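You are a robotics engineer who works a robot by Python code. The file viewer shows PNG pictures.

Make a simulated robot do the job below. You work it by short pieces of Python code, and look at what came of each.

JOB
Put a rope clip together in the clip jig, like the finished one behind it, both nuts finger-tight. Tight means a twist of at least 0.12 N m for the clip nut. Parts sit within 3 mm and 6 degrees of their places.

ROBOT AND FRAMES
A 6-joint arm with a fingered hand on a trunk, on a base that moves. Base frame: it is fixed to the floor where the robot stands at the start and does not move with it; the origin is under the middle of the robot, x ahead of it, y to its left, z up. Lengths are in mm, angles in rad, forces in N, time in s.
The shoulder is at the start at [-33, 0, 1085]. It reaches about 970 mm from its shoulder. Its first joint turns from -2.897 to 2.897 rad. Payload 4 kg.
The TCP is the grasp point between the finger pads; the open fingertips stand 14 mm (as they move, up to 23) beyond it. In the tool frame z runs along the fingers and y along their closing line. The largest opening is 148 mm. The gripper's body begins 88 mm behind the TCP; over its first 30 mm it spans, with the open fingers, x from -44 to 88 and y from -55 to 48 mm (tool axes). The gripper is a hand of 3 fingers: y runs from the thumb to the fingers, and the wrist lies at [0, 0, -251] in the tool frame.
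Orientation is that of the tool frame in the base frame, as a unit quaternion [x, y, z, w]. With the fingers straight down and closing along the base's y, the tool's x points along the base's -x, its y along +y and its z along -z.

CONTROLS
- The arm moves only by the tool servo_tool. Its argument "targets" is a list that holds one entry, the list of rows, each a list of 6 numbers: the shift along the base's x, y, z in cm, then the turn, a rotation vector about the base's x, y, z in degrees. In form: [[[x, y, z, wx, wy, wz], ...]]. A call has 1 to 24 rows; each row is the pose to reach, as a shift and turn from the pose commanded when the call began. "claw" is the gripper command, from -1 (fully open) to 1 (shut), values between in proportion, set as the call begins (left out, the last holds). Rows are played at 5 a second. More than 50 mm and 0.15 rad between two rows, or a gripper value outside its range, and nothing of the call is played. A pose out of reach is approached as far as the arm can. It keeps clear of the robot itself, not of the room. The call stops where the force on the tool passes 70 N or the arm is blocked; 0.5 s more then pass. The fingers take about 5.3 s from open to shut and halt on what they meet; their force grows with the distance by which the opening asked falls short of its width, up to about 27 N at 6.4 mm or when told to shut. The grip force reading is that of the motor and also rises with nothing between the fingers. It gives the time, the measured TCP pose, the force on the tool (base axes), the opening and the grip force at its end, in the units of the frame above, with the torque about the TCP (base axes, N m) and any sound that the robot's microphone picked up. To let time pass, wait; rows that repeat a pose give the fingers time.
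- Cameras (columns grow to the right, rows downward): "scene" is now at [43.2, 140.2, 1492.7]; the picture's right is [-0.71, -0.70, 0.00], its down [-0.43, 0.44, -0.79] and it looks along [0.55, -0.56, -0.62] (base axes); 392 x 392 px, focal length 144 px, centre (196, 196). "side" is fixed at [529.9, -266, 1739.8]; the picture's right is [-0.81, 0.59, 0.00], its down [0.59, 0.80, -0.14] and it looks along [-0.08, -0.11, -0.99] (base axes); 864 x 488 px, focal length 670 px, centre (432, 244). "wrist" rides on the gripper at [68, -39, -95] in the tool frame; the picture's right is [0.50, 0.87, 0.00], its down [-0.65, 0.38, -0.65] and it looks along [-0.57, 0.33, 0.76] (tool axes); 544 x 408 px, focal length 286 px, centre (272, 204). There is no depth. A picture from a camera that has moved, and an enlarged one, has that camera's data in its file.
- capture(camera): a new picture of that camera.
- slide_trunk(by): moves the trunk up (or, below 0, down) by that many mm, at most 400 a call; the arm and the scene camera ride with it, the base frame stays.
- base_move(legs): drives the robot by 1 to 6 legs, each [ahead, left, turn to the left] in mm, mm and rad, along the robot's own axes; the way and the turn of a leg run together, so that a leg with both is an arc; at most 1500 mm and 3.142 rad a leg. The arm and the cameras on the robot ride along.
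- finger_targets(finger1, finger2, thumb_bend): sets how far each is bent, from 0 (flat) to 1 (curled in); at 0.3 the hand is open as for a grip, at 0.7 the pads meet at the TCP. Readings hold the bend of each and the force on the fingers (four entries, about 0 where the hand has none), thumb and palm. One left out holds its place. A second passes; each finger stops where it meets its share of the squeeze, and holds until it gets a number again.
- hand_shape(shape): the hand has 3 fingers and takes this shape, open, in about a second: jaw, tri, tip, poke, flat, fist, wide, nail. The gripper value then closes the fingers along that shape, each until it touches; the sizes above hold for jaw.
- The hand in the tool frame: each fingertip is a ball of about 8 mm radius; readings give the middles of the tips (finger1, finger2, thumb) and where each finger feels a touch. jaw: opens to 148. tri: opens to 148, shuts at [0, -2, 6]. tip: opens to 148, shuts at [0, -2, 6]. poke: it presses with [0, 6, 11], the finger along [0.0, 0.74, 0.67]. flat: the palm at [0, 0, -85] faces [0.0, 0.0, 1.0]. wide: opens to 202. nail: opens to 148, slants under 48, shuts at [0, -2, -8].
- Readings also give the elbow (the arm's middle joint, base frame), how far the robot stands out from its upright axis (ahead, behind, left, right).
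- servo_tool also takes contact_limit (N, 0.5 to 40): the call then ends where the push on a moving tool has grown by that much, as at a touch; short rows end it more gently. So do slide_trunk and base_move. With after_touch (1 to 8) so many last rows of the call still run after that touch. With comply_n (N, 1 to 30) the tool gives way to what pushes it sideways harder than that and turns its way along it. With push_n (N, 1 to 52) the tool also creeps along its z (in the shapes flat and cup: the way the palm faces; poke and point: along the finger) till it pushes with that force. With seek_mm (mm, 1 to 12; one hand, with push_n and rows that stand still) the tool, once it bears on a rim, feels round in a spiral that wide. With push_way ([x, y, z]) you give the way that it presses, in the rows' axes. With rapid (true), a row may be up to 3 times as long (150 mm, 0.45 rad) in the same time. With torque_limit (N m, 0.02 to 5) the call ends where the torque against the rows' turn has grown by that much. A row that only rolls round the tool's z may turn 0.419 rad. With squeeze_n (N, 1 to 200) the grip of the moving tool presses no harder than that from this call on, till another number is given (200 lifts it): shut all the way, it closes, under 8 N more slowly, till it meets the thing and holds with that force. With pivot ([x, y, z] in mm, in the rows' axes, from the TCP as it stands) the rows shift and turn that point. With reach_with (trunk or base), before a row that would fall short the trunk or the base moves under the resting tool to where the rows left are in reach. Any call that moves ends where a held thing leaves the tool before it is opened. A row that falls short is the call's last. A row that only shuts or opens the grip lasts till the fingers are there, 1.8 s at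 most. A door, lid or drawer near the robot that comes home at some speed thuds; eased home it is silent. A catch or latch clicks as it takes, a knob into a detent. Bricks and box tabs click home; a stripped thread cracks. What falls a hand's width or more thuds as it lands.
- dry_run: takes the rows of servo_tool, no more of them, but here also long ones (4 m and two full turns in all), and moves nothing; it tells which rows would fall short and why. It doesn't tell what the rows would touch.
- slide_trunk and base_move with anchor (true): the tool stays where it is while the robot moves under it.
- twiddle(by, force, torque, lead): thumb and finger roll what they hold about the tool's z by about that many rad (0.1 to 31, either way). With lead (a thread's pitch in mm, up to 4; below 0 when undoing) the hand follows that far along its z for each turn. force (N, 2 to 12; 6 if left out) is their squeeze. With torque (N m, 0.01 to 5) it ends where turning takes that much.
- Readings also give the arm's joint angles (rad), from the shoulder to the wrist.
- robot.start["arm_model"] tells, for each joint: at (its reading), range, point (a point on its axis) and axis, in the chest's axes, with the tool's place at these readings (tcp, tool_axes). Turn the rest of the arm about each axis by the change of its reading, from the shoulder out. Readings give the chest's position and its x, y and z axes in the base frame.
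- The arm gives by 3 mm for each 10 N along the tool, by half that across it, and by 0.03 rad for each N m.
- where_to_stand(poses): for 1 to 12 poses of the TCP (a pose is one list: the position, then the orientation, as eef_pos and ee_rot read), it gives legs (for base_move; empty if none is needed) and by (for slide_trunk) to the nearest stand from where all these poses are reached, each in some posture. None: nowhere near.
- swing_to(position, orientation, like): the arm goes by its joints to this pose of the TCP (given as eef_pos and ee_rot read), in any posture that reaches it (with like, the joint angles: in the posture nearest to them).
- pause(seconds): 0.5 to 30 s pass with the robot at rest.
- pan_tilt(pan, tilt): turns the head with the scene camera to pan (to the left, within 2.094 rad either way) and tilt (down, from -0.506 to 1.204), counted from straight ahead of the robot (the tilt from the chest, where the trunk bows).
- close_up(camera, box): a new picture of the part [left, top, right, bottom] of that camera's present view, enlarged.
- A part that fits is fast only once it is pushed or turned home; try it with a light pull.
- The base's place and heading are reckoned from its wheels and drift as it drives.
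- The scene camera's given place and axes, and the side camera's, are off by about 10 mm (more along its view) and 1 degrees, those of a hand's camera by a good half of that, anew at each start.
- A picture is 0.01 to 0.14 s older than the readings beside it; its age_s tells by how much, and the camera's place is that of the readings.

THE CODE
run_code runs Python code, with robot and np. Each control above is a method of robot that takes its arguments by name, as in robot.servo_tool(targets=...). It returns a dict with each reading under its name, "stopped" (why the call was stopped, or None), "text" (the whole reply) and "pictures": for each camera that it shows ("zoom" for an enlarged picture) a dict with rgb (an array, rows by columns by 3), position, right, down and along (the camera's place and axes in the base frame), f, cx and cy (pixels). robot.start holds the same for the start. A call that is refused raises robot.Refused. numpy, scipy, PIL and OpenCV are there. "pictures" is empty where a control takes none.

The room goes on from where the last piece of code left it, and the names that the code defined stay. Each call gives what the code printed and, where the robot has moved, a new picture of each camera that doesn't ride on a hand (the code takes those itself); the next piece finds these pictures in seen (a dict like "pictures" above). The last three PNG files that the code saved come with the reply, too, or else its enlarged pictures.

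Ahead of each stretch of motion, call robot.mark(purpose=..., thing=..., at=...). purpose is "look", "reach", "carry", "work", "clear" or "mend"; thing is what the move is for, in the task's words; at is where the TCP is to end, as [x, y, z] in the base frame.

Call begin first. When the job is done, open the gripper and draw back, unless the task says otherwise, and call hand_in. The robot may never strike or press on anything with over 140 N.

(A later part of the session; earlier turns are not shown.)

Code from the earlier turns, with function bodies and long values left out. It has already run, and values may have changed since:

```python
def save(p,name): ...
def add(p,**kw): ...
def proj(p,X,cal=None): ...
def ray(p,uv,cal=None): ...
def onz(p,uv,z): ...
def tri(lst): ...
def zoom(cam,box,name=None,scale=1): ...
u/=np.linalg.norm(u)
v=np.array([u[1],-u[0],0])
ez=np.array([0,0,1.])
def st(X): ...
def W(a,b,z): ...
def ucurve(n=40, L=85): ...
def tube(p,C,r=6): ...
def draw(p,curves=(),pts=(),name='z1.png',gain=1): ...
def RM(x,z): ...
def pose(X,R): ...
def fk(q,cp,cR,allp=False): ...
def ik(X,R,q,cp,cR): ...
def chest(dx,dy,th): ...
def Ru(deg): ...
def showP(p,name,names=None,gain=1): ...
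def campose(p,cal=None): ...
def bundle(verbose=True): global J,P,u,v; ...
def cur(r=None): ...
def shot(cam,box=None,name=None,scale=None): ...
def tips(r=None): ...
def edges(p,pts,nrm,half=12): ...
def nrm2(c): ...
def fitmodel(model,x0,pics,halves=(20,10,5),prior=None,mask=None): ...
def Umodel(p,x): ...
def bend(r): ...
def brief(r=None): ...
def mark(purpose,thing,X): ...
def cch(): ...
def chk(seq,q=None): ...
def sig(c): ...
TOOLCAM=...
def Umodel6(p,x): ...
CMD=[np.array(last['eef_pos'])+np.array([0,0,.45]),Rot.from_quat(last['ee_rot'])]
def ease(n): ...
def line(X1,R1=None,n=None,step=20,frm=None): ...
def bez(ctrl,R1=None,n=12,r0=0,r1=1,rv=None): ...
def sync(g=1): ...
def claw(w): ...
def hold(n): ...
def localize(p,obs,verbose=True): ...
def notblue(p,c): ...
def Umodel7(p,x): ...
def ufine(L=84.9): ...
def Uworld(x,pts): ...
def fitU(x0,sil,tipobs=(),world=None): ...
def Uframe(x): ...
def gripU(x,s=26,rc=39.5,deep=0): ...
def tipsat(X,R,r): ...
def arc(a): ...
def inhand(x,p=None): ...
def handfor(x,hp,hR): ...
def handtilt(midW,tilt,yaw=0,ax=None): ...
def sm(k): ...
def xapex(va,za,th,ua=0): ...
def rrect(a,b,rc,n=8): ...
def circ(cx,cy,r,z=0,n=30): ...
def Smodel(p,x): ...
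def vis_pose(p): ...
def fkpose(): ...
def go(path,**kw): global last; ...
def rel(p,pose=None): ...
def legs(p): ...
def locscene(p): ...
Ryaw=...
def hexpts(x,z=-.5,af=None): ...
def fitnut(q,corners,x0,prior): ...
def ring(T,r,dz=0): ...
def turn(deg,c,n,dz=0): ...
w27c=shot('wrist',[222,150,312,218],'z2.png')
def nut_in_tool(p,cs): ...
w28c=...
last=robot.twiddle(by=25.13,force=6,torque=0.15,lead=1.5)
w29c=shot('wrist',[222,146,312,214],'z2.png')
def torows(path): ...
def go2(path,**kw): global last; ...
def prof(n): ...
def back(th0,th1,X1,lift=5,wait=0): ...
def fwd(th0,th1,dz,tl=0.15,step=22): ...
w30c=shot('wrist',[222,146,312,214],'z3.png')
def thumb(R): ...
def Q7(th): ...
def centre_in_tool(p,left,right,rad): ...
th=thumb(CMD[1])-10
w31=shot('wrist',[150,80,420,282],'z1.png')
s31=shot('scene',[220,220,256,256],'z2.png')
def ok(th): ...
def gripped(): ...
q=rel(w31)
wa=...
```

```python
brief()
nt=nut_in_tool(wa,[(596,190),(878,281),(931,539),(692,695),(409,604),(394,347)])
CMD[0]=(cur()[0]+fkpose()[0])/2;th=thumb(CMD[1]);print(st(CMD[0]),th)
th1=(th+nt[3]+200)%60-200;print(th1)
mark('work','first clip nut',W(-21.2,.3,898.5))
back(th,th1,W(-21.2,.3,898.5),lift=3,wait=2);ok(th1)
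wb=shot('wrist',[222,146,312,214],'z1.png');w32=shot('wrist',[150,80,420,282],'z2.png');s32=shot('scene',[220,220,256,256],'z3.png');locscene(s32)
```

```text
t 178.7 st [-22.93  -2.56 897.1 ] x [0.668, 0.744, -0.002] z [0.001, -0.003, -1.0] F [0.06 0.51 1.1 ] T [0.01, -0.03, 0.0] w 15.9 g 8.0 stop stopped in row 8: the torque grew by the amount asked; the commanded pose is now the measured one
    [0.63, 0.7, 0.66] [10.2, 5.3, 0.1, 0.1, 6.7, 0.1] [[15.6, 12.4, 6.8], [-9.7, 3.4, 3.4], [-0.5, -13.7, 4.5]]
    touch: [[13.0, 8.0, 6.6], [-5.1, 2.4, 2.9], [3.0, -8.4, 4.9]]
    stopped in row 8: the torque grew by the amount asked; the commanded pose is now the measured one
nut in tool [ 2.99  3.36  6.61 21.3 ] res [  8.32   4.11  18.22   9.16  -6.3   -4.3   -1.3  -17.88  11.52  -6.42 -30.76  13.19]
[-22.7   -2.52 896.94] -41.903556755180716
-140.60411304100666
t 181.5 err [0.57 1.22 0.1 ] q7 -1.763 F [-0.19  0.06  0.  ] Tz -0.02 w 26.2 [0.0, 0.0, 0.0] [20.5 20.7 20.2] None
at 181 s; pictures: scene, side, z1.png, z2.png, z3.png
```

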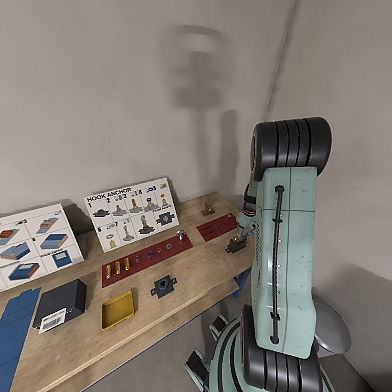

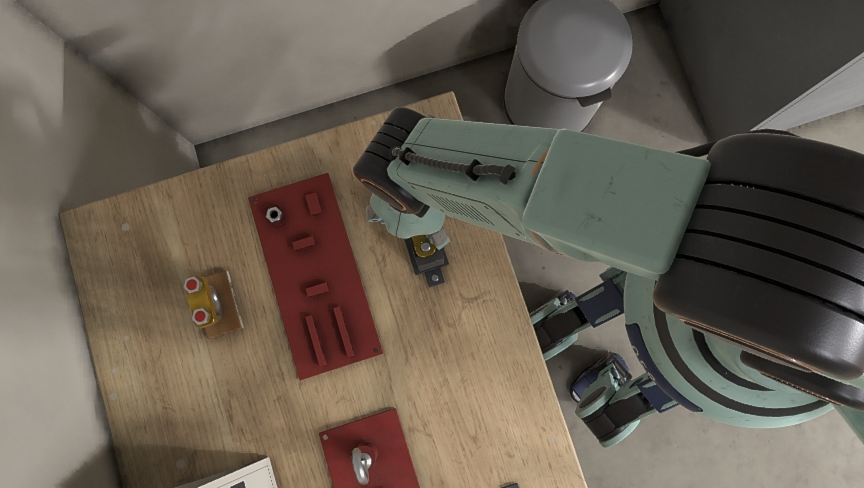

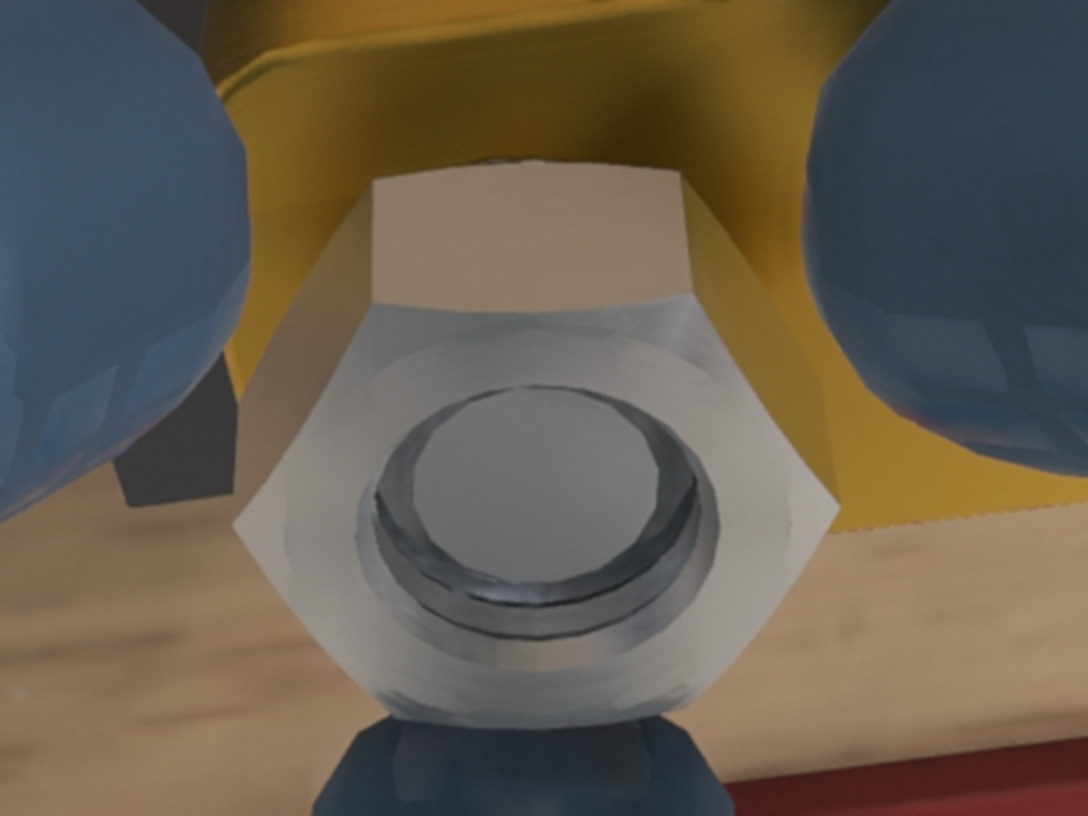

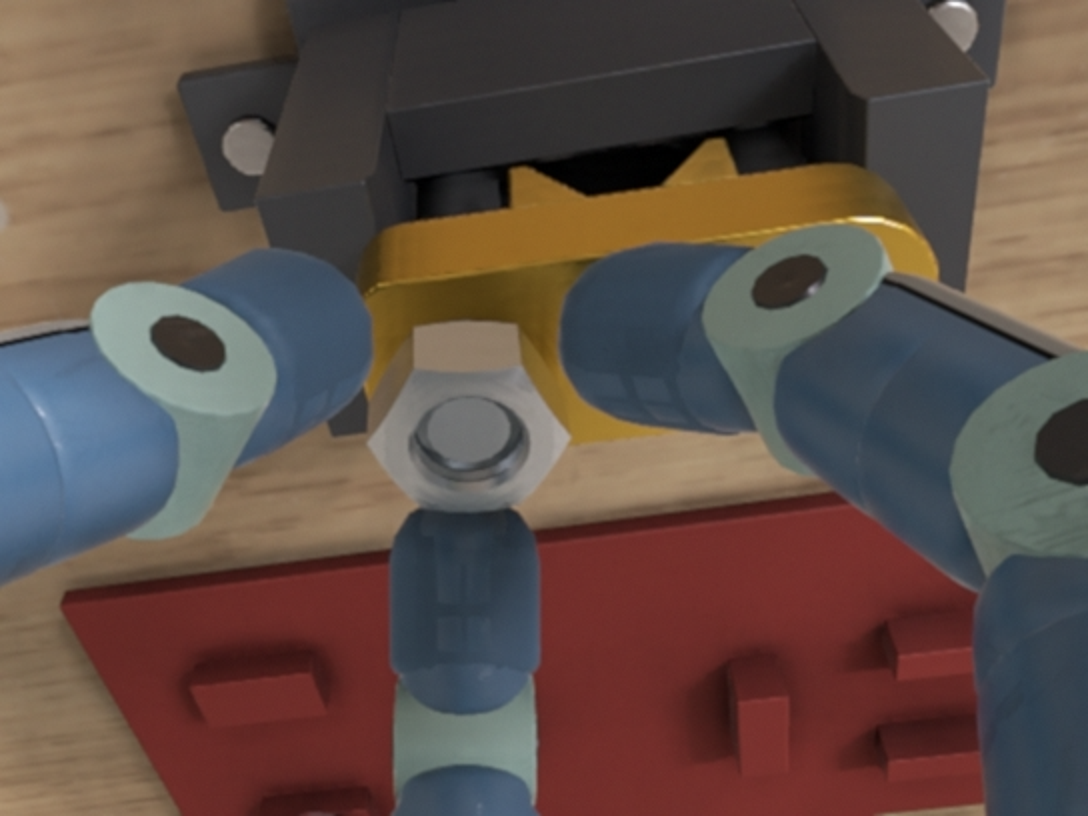

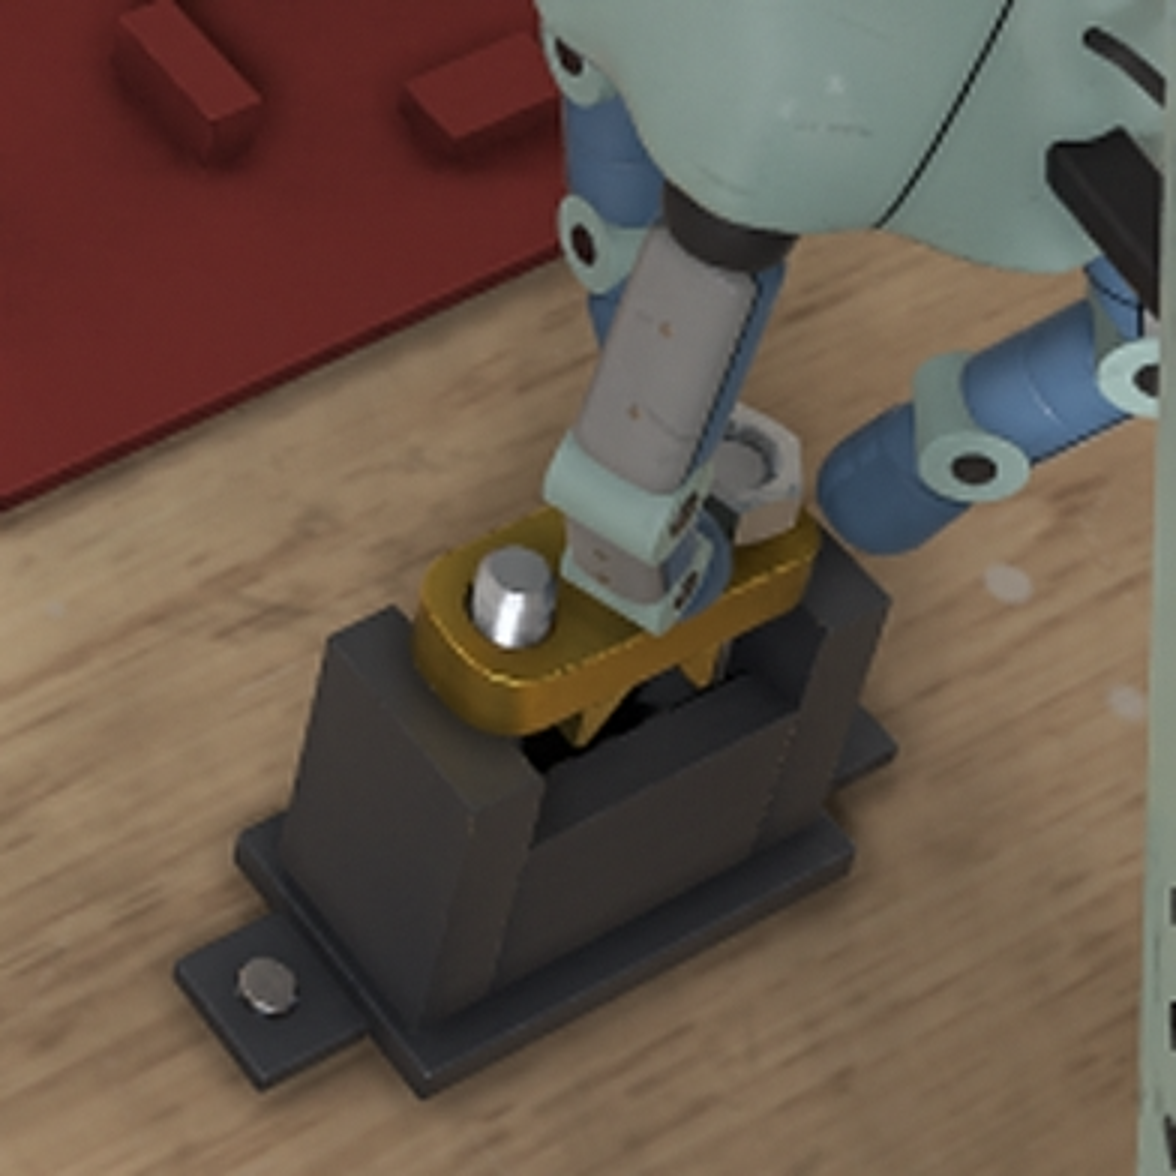

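```python
nt=nut_in_tool(wb,[(372,303),(694,293),(840,509),(690,708),(397,718),(233,525)])
localize(w32,[(w32,k,uv) for k,uv in dict(Ron=(256,199),Lon=(988,82),Lin=(868,99),Rof=(332,435),sR=(250,147)).items()])
print(st(vis_pose(w32)[0]),st(fkpose()[0]),st(cur()[0]),st(vis_pose(w32)[0]+vis_pose(w32)[1].apply(nt[:3])))
th=th1
go2(hold(1),claw=1,squeeze_n=7)
if ok(th) and gripped():
    fwd(th,100,0,step=18)
    wa=shot('wrist',[222,146,312,214],'z1.png')
    if ok(100):
        back(100,-200,CMD[0],lift=3,wait=1)
        wb=shot('wrist',[222,146,312,214],'z2.png');ok(-200)
```

```text
nut in tool [-0.41  0.63  4.72 -0.92] res [-1.43 -3.21 -4.31  1.11  1.28  1.99 -0.52  4.38  3.62 -0.62  1.8  -3.36]
loc [ 1.81 -1.38 -0.98  0.19 -0.36 -0.39] [ 0.75 -0.81 -0.64 -0.99  1.11  1.1   0.02 -0.1  -1.37  0.8 ]
[-19.7    0.41 897.35] [-21.2    1.33 897.84] [-20.63   1.52 898.6 ] [-19.47   1.13 892.63]
t 182.7 err [ 2.18  0.68 -0.5 ] q7 -1.765 F [-0.66 -0.73  0.3 ] Tz 0.02 w 16.4 [3.5, 4.4, 4.1] [15.5 14.7 15.2] None 
t 186.8 err [ 0.38  0.33 -0.5 ] q7 2.443 F [-0.03  0.85  0.5 ] Tz 0.09 w 16.4 [3.5, 3.6, 4.7] [15.5 15.6 16.2] None 
t 191.7 err [ 0.95 -0.17  2.  ] q7 -2.8 F [-0.51  0.06  0.2 ] Tz -0.03 w 22.8 [0.1, 0.0, 0.1] [19.8 20.7 20.5] None
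at 192 s; pictures: scene, side, z1.png, z2.png
```

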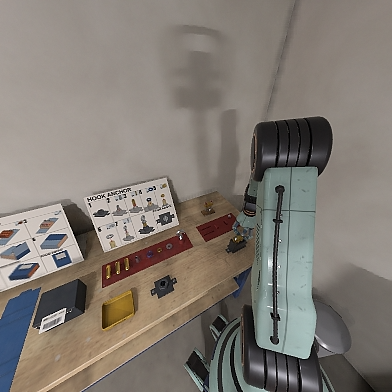

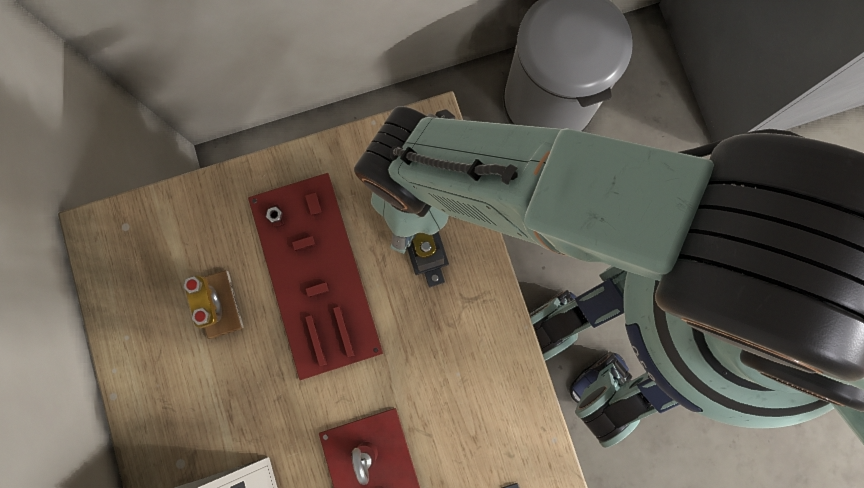

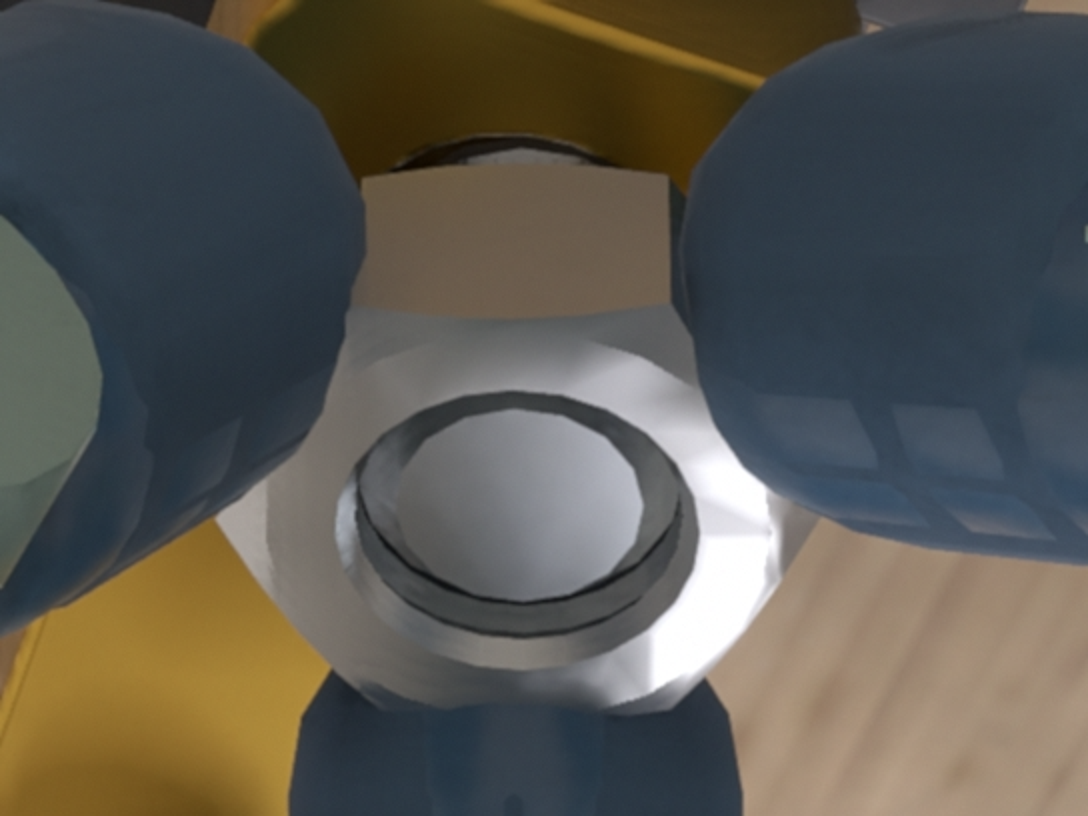

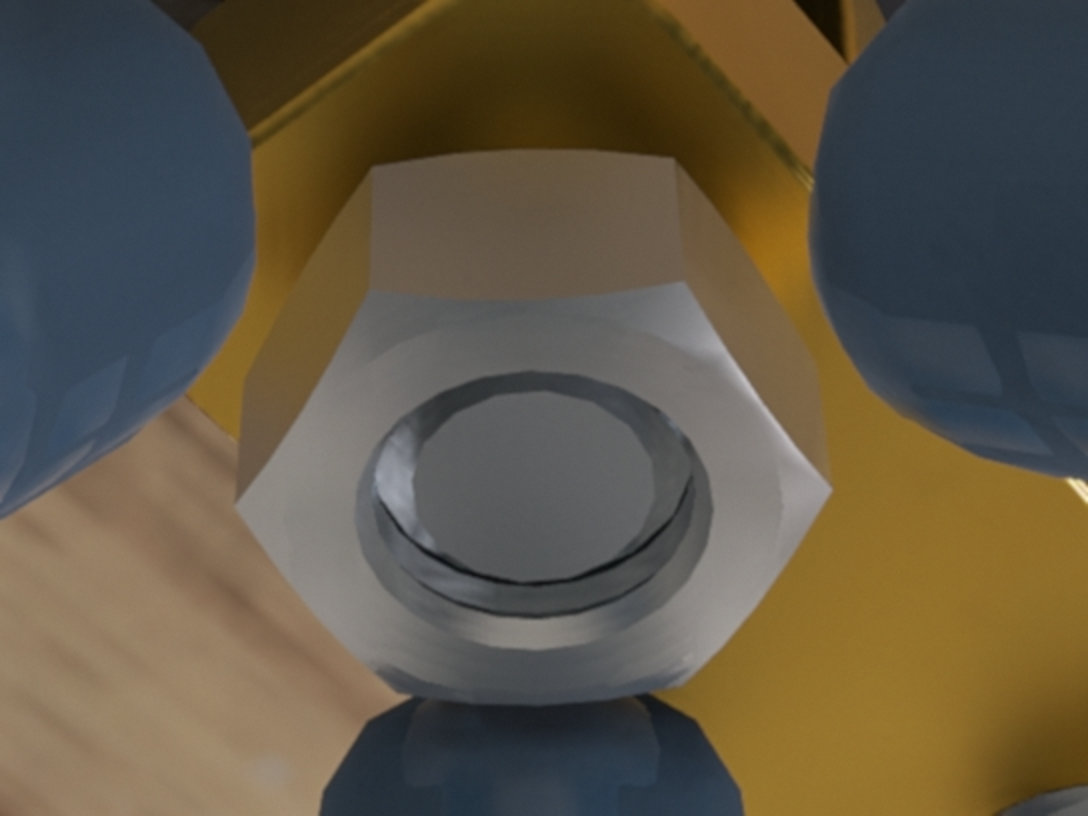

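```python
nt=nut_in_tool(wb,[(369,290),(685,282),(832,490),(683,684),(398,691),(236,504)])
go2([(CMD[0]+1.0*ez,CMD[1])]*2,claw=1,squeeze_n=7)
if ok(-200) and gripped():
    fwd(-200,100,1.4,step=18)
    wa=shot('wrist',[222,146,312,214],'z1.png');s33=shot('scene',[220,220,256,256],'z3.png');locscene(s33)
    if ok(100):
        back(100,-200,CMD[0]+.8*ez,lift=3,wait=1)
        wb=shot('wrist',[222,146,312,214],'z2.png');ok(-200);s33=shot('scene',[220,220,256,256],'z3.png');locscene(s33)
```

```text
nut in tool [-1.79  1.21  7.84 -1.01] res [ 1.71 -4.45 -3.97 -2.38 -2.53  1.34 -0.63  4.78  2.73  2.99  2.91 -1.56]
t 192.6 err [ 0.82 -0.24  0.7 ] q7 -2.8 F [ 0.41 -0.03 -0.9 ] Tz 0.02 w 13.7 [5.0, 4.6, 5.1] [14.7 16.1 15.8] None 
t 196.9 err [-0.79 -0.02 -1.5 ] q7 2.449 F [-0.13 -1.01  0.  ] Tz -0.04 w 15.2 [4.2, 5.4, 4.9] [14.7 16.1 15.8] None 
t 201.5 err [0.95 0.78 0.7 ] q7 -2.798 F [-0.73  0.03 -0.3 ] Tz 0.01 w 23.9 [0.0, 0.0, 0.0] [20.3 20.6 20.2] None
at 202 s; pictures: scene, side, z1.png, z2.png, z3.png
```

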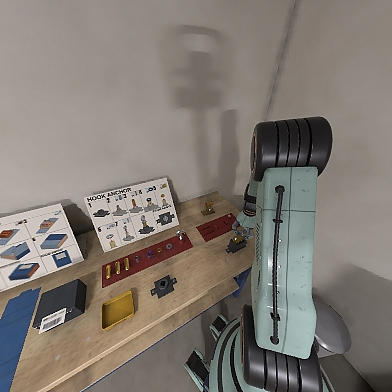

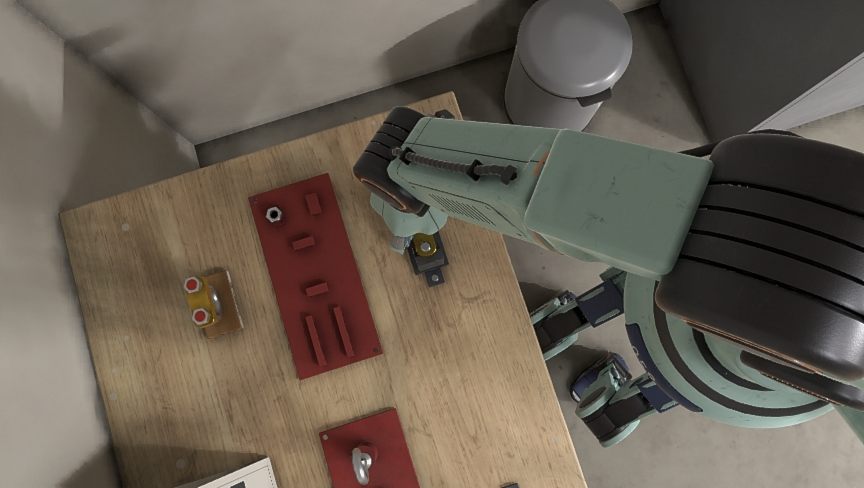

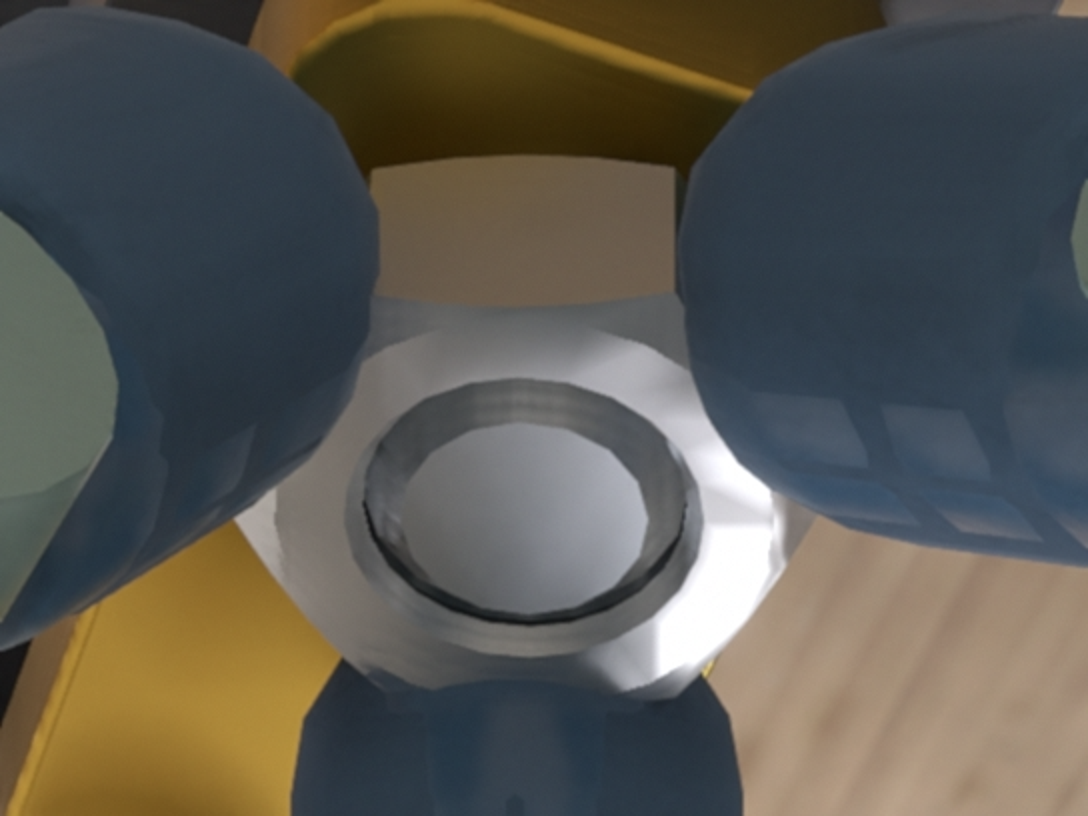

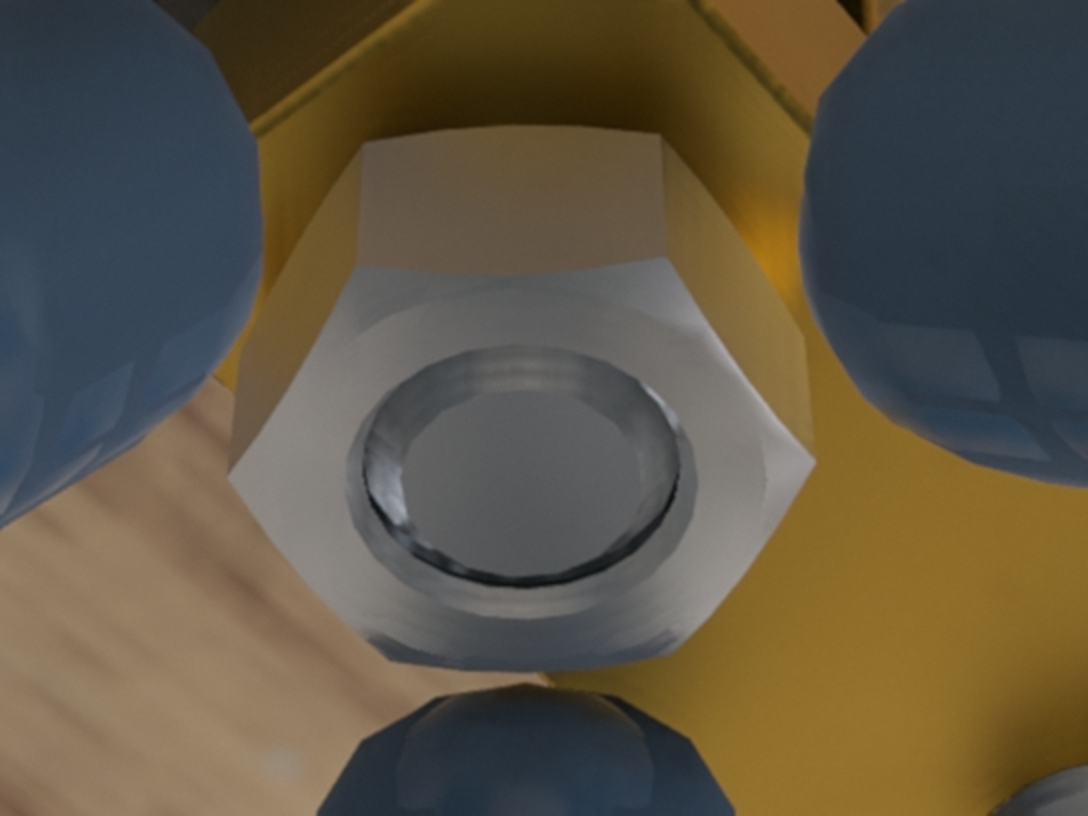

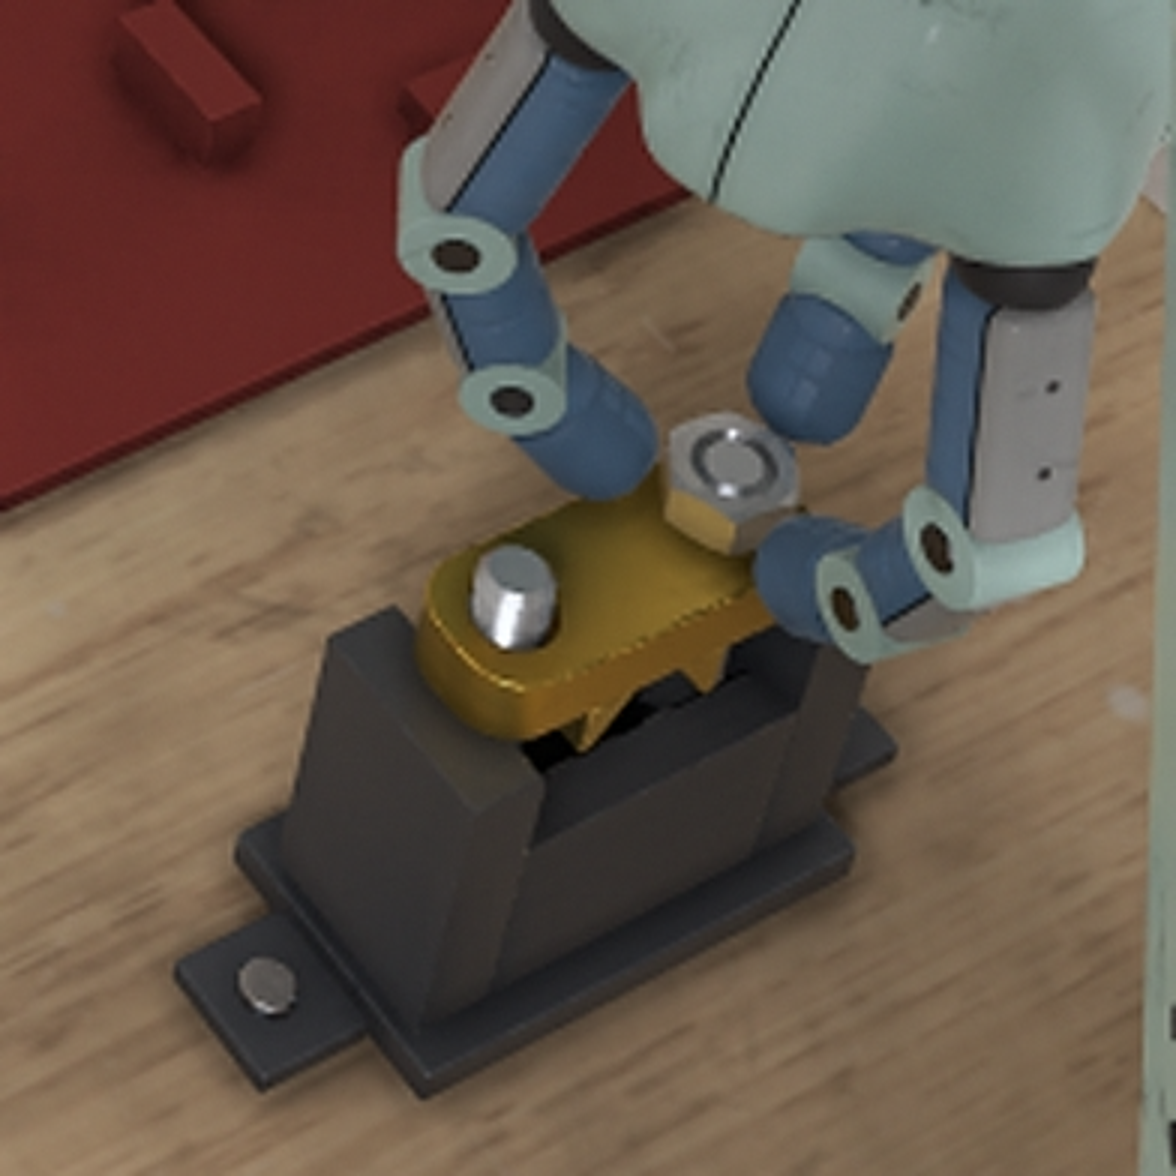

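```python
nt=nut_in_tool(wb,[(356,266),(667,257),(815,462),(669,655),(390,661),(229,476)])
go2([(CMD[0]-.6*ez,CMD[1])]*2,claw=1,squeeze_n=7)
if ok(-200) and gripped():
    fwd(-200,100,.6,step=14)
wa=shot('wrist',[222,146,312,214],'z1.png');s33=shot('scene',[220,220,256,256],'z3.png');locscene(s33);brief()
```

```text
nut in tool [-2.57  1.08 10.35 -1.27] res [ 3.12 -4.79 -3.41 -2.8  -3.6   0.84 -0.32  3.74  1.87  3.84  2.43 -0.11]
t 202.7 err [-0.5   0.21 -0.2 ] q7 -2.798 F [-0.82 -0.57 -0.3 ] Tz 0.01 w 15.8 [3.3, 3.9, 5.0] [15.2 16.8 15. ] None 
t 208.3 err [-0.41  1.75  0.8 ] q7 2.435 F [-2.35  4.36  1.5 ] Tz 0.12 w 16.1 [9.5, 7.3, 2.5] [15.6 16.2 11.2] None 
t 208.3 st [-21.61   2.05 898.5 ] x [-0.985, -0.172, 0.003] z [-0.004, 0.005, -1.0] F [-2.35  4.36  1.5 ] T [-0.04, -0.05, 0.12] w 16.1 g 6.9 stop None
    [0.66, 0.65, 0.66] [9.5, 7.3, 0.0, 0.0, 2.5, 0.1] [[15.3, 2.9, 4.8], [-14.7, 6.7, 4.5], [-0.1, -11.2, 3.6]]
    touch: [[10.2, 4.6, 7.8], [-9.9, 3.9, 6.5], [0.2, -4.8, 5.9]]
at 208 s; pictures: scene, side, z1.png, z3.png
```

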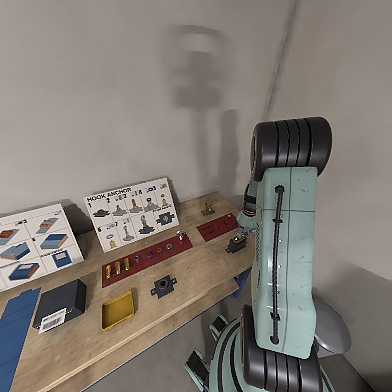

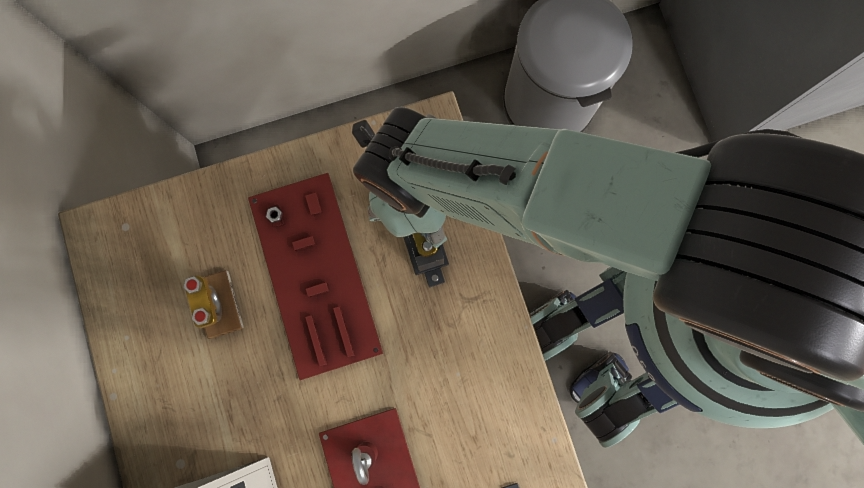

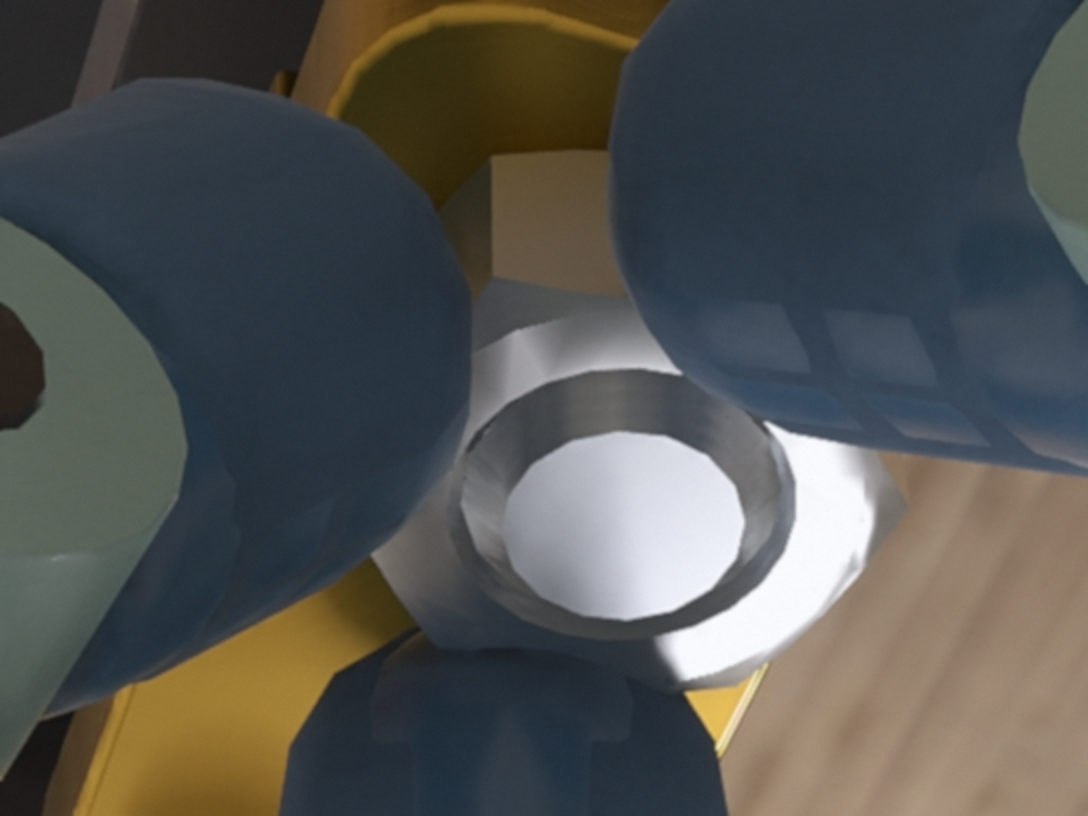

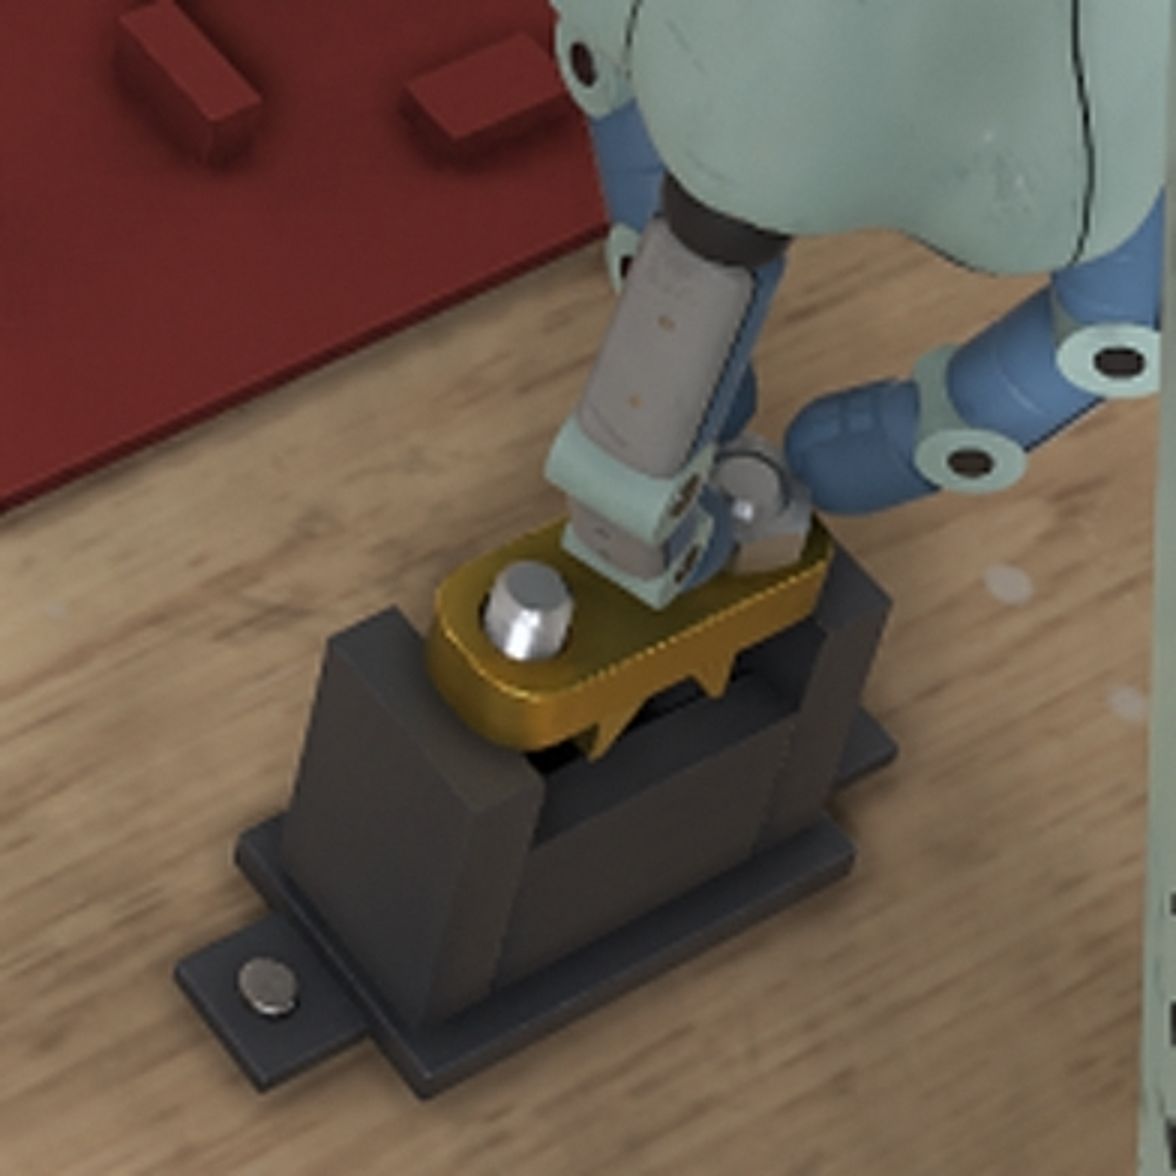

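```python
nt=nut_in_tool(wa,[(492,277),None,(907,510),(738,685),(440,649),None])
th=100+nt[3]-60
back(100,th,W(-21.2,.0,896.7),lift=1.5,wait=2);ok(th)
wb=shot('wrist',[222,146,312,214],'z1.png');s34=shot('scene',[220,220,256,256],'z2.png');locscene(s34)
```

```text
nut in tool [-1.76  4.78 10.85  6.16] res [  3.29 -12.43  -6.11  -1.45 -11.09   0.14  13.74  15.03]
t 211.5 err [-0.28  0.85 -0.5 ] q7 1.499 F [-0.25 -0.76  0.5 ] Tz -0.02 w 25.8 [0.0, 0.0, 0.1] [20.  20.1 19.7] None
at 212 s; pictures: scene, side, z1.png, z2.png
```

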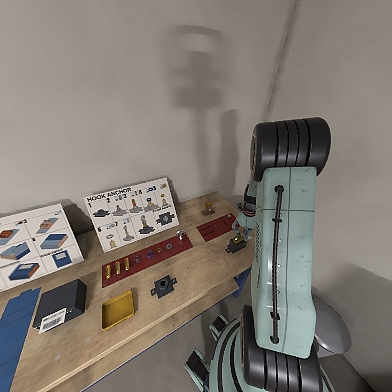

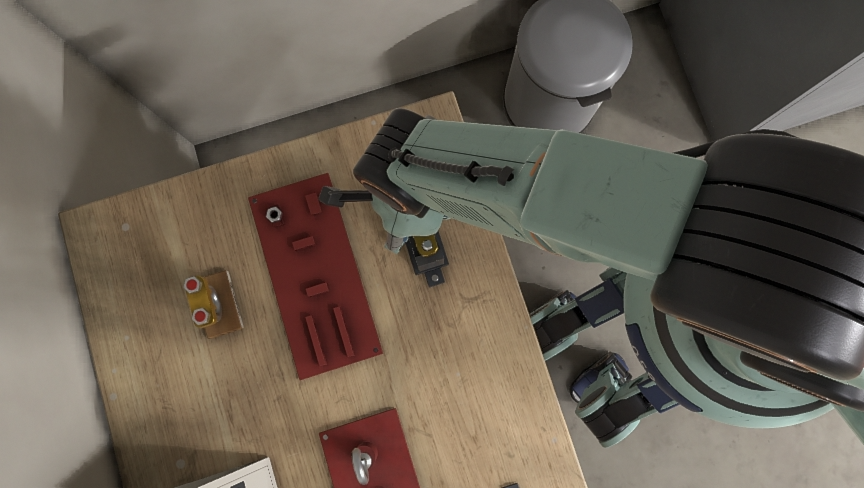

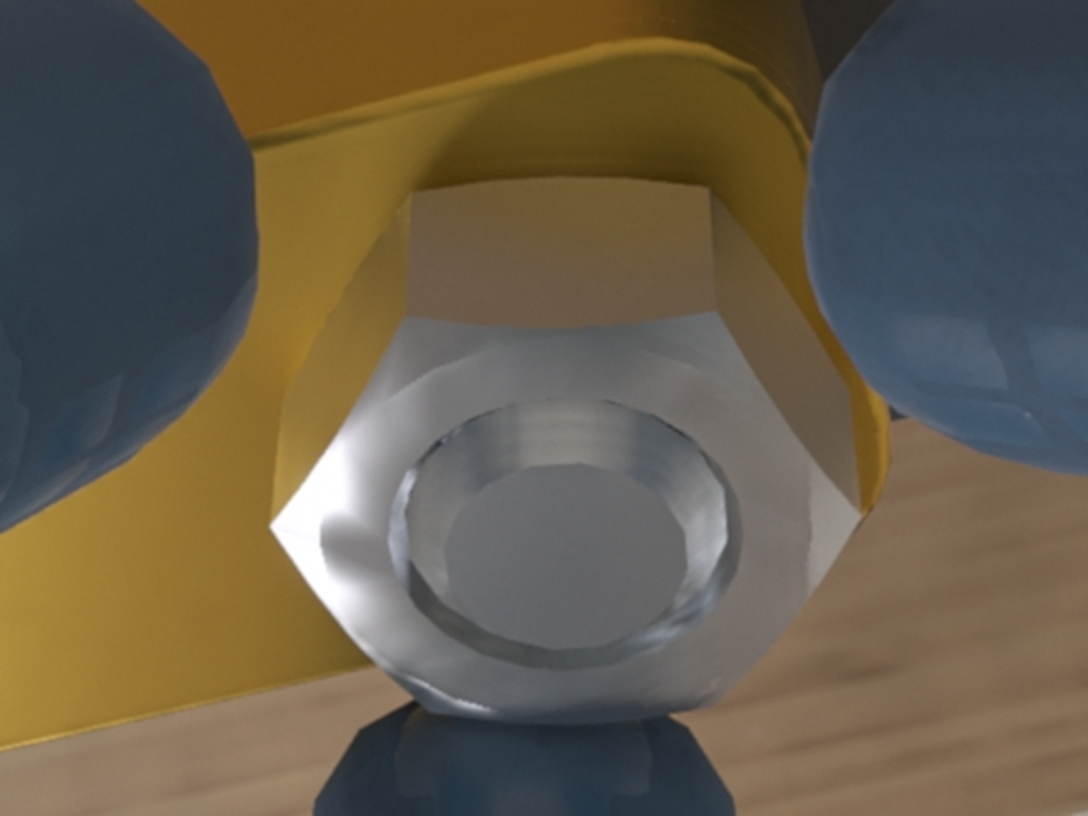

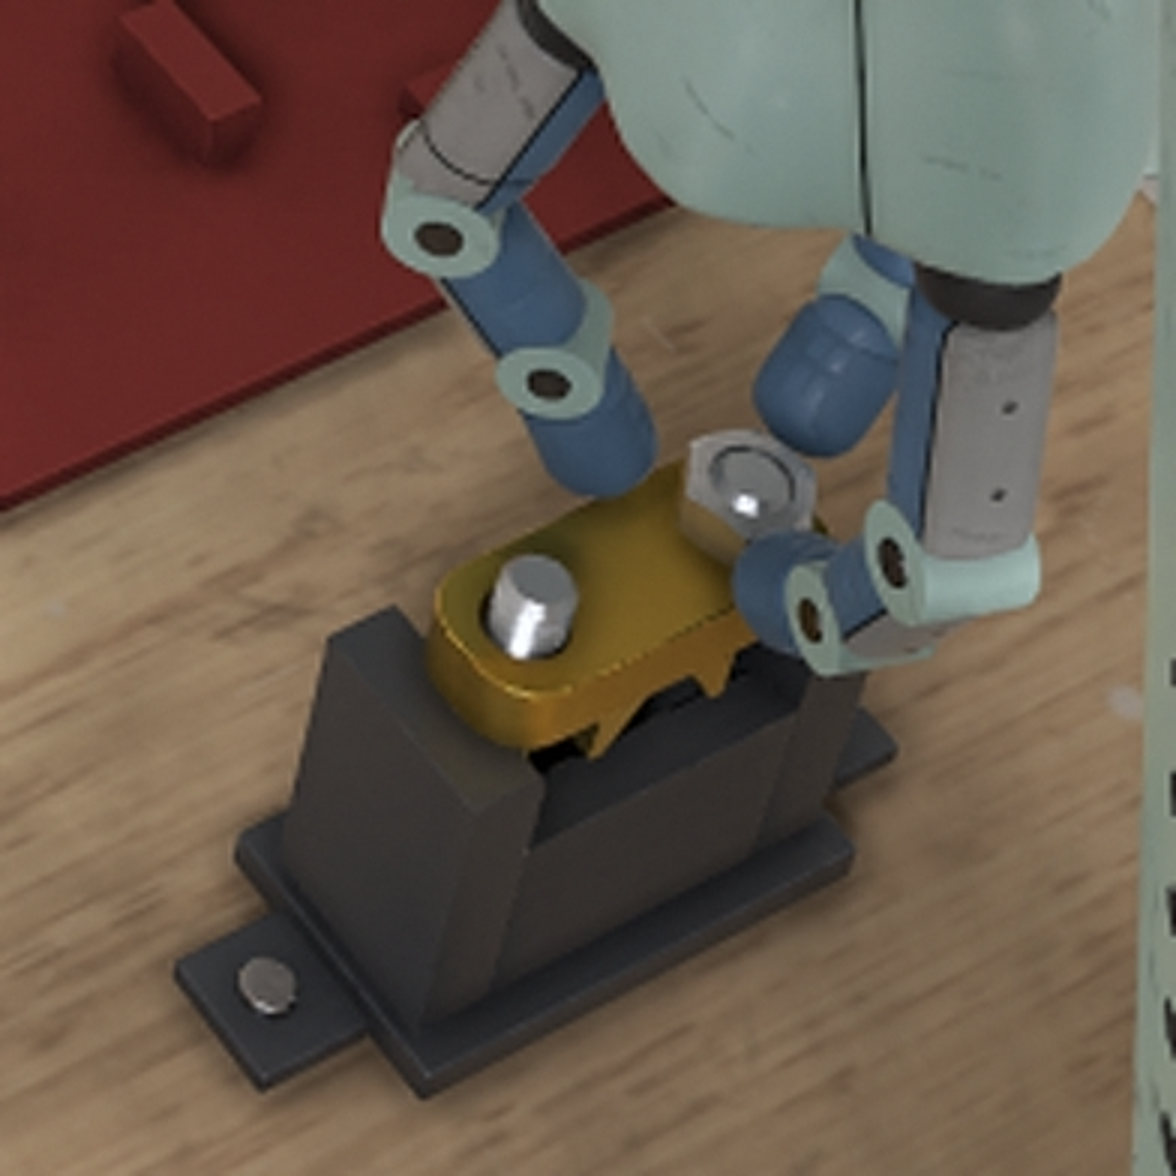

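```python
import inspect
print(th, st(CMD[0]), thumb(CMD[1]))
w=shot('wrist',[170,100,370,250],'z1.png')
s=shot('scene',[205,208,255,258],'z2.png')
print(last.get('text'))
```

```text
46.16065196505397 [-21.2   0.  896.7] 46.16065196505399
clock: 211.5
eef_pos: [457.2, -413.4, 896.2]
ee_rot: [0.847, -0.532, 0.001, 0.002]
ft_force: [-0.8, 0.0, 0.5]
torque: [0.01, 0.04, -0.02]
gripper_width: 25.8
grip_force: 0.2
shape: tip
bend: [0.63, 0.63, 0.63]
finger forces: [0.0, 0.0, 0.0, 0.1, 0.1, 0.0]
fingertips: [[17.7, 9.4, 6.2], [-17.3, 10.3, 5.5], [0.1, -19.7, 5.0]]
joint angles: [1.011, 0.358, 0.0, 2.073, 0.229, 0.635, 1.499]
elbow: [363.8, -198.6, 1402.8]
joints allow a turn about the tool's z of: [1.396, -4.538]
trunk travel left (down, up): [-237.0, 80.0]
robot x, y, heading: [257.9, -55.2, -0.003]
stands out: [296.0, 298.0, 362.0, 425.0]
chest position: [192.8, -55.3, 1088.9]
chest axes: [[0.9867, -0.0045, -0.1625], [0.0046, 1.0, 0.0], [0.1625, -0.0008, 0.9867]]
head pan, tilt: [-0.792, 0.667]
at 212 s; pictures: z1.png, z2.png
```

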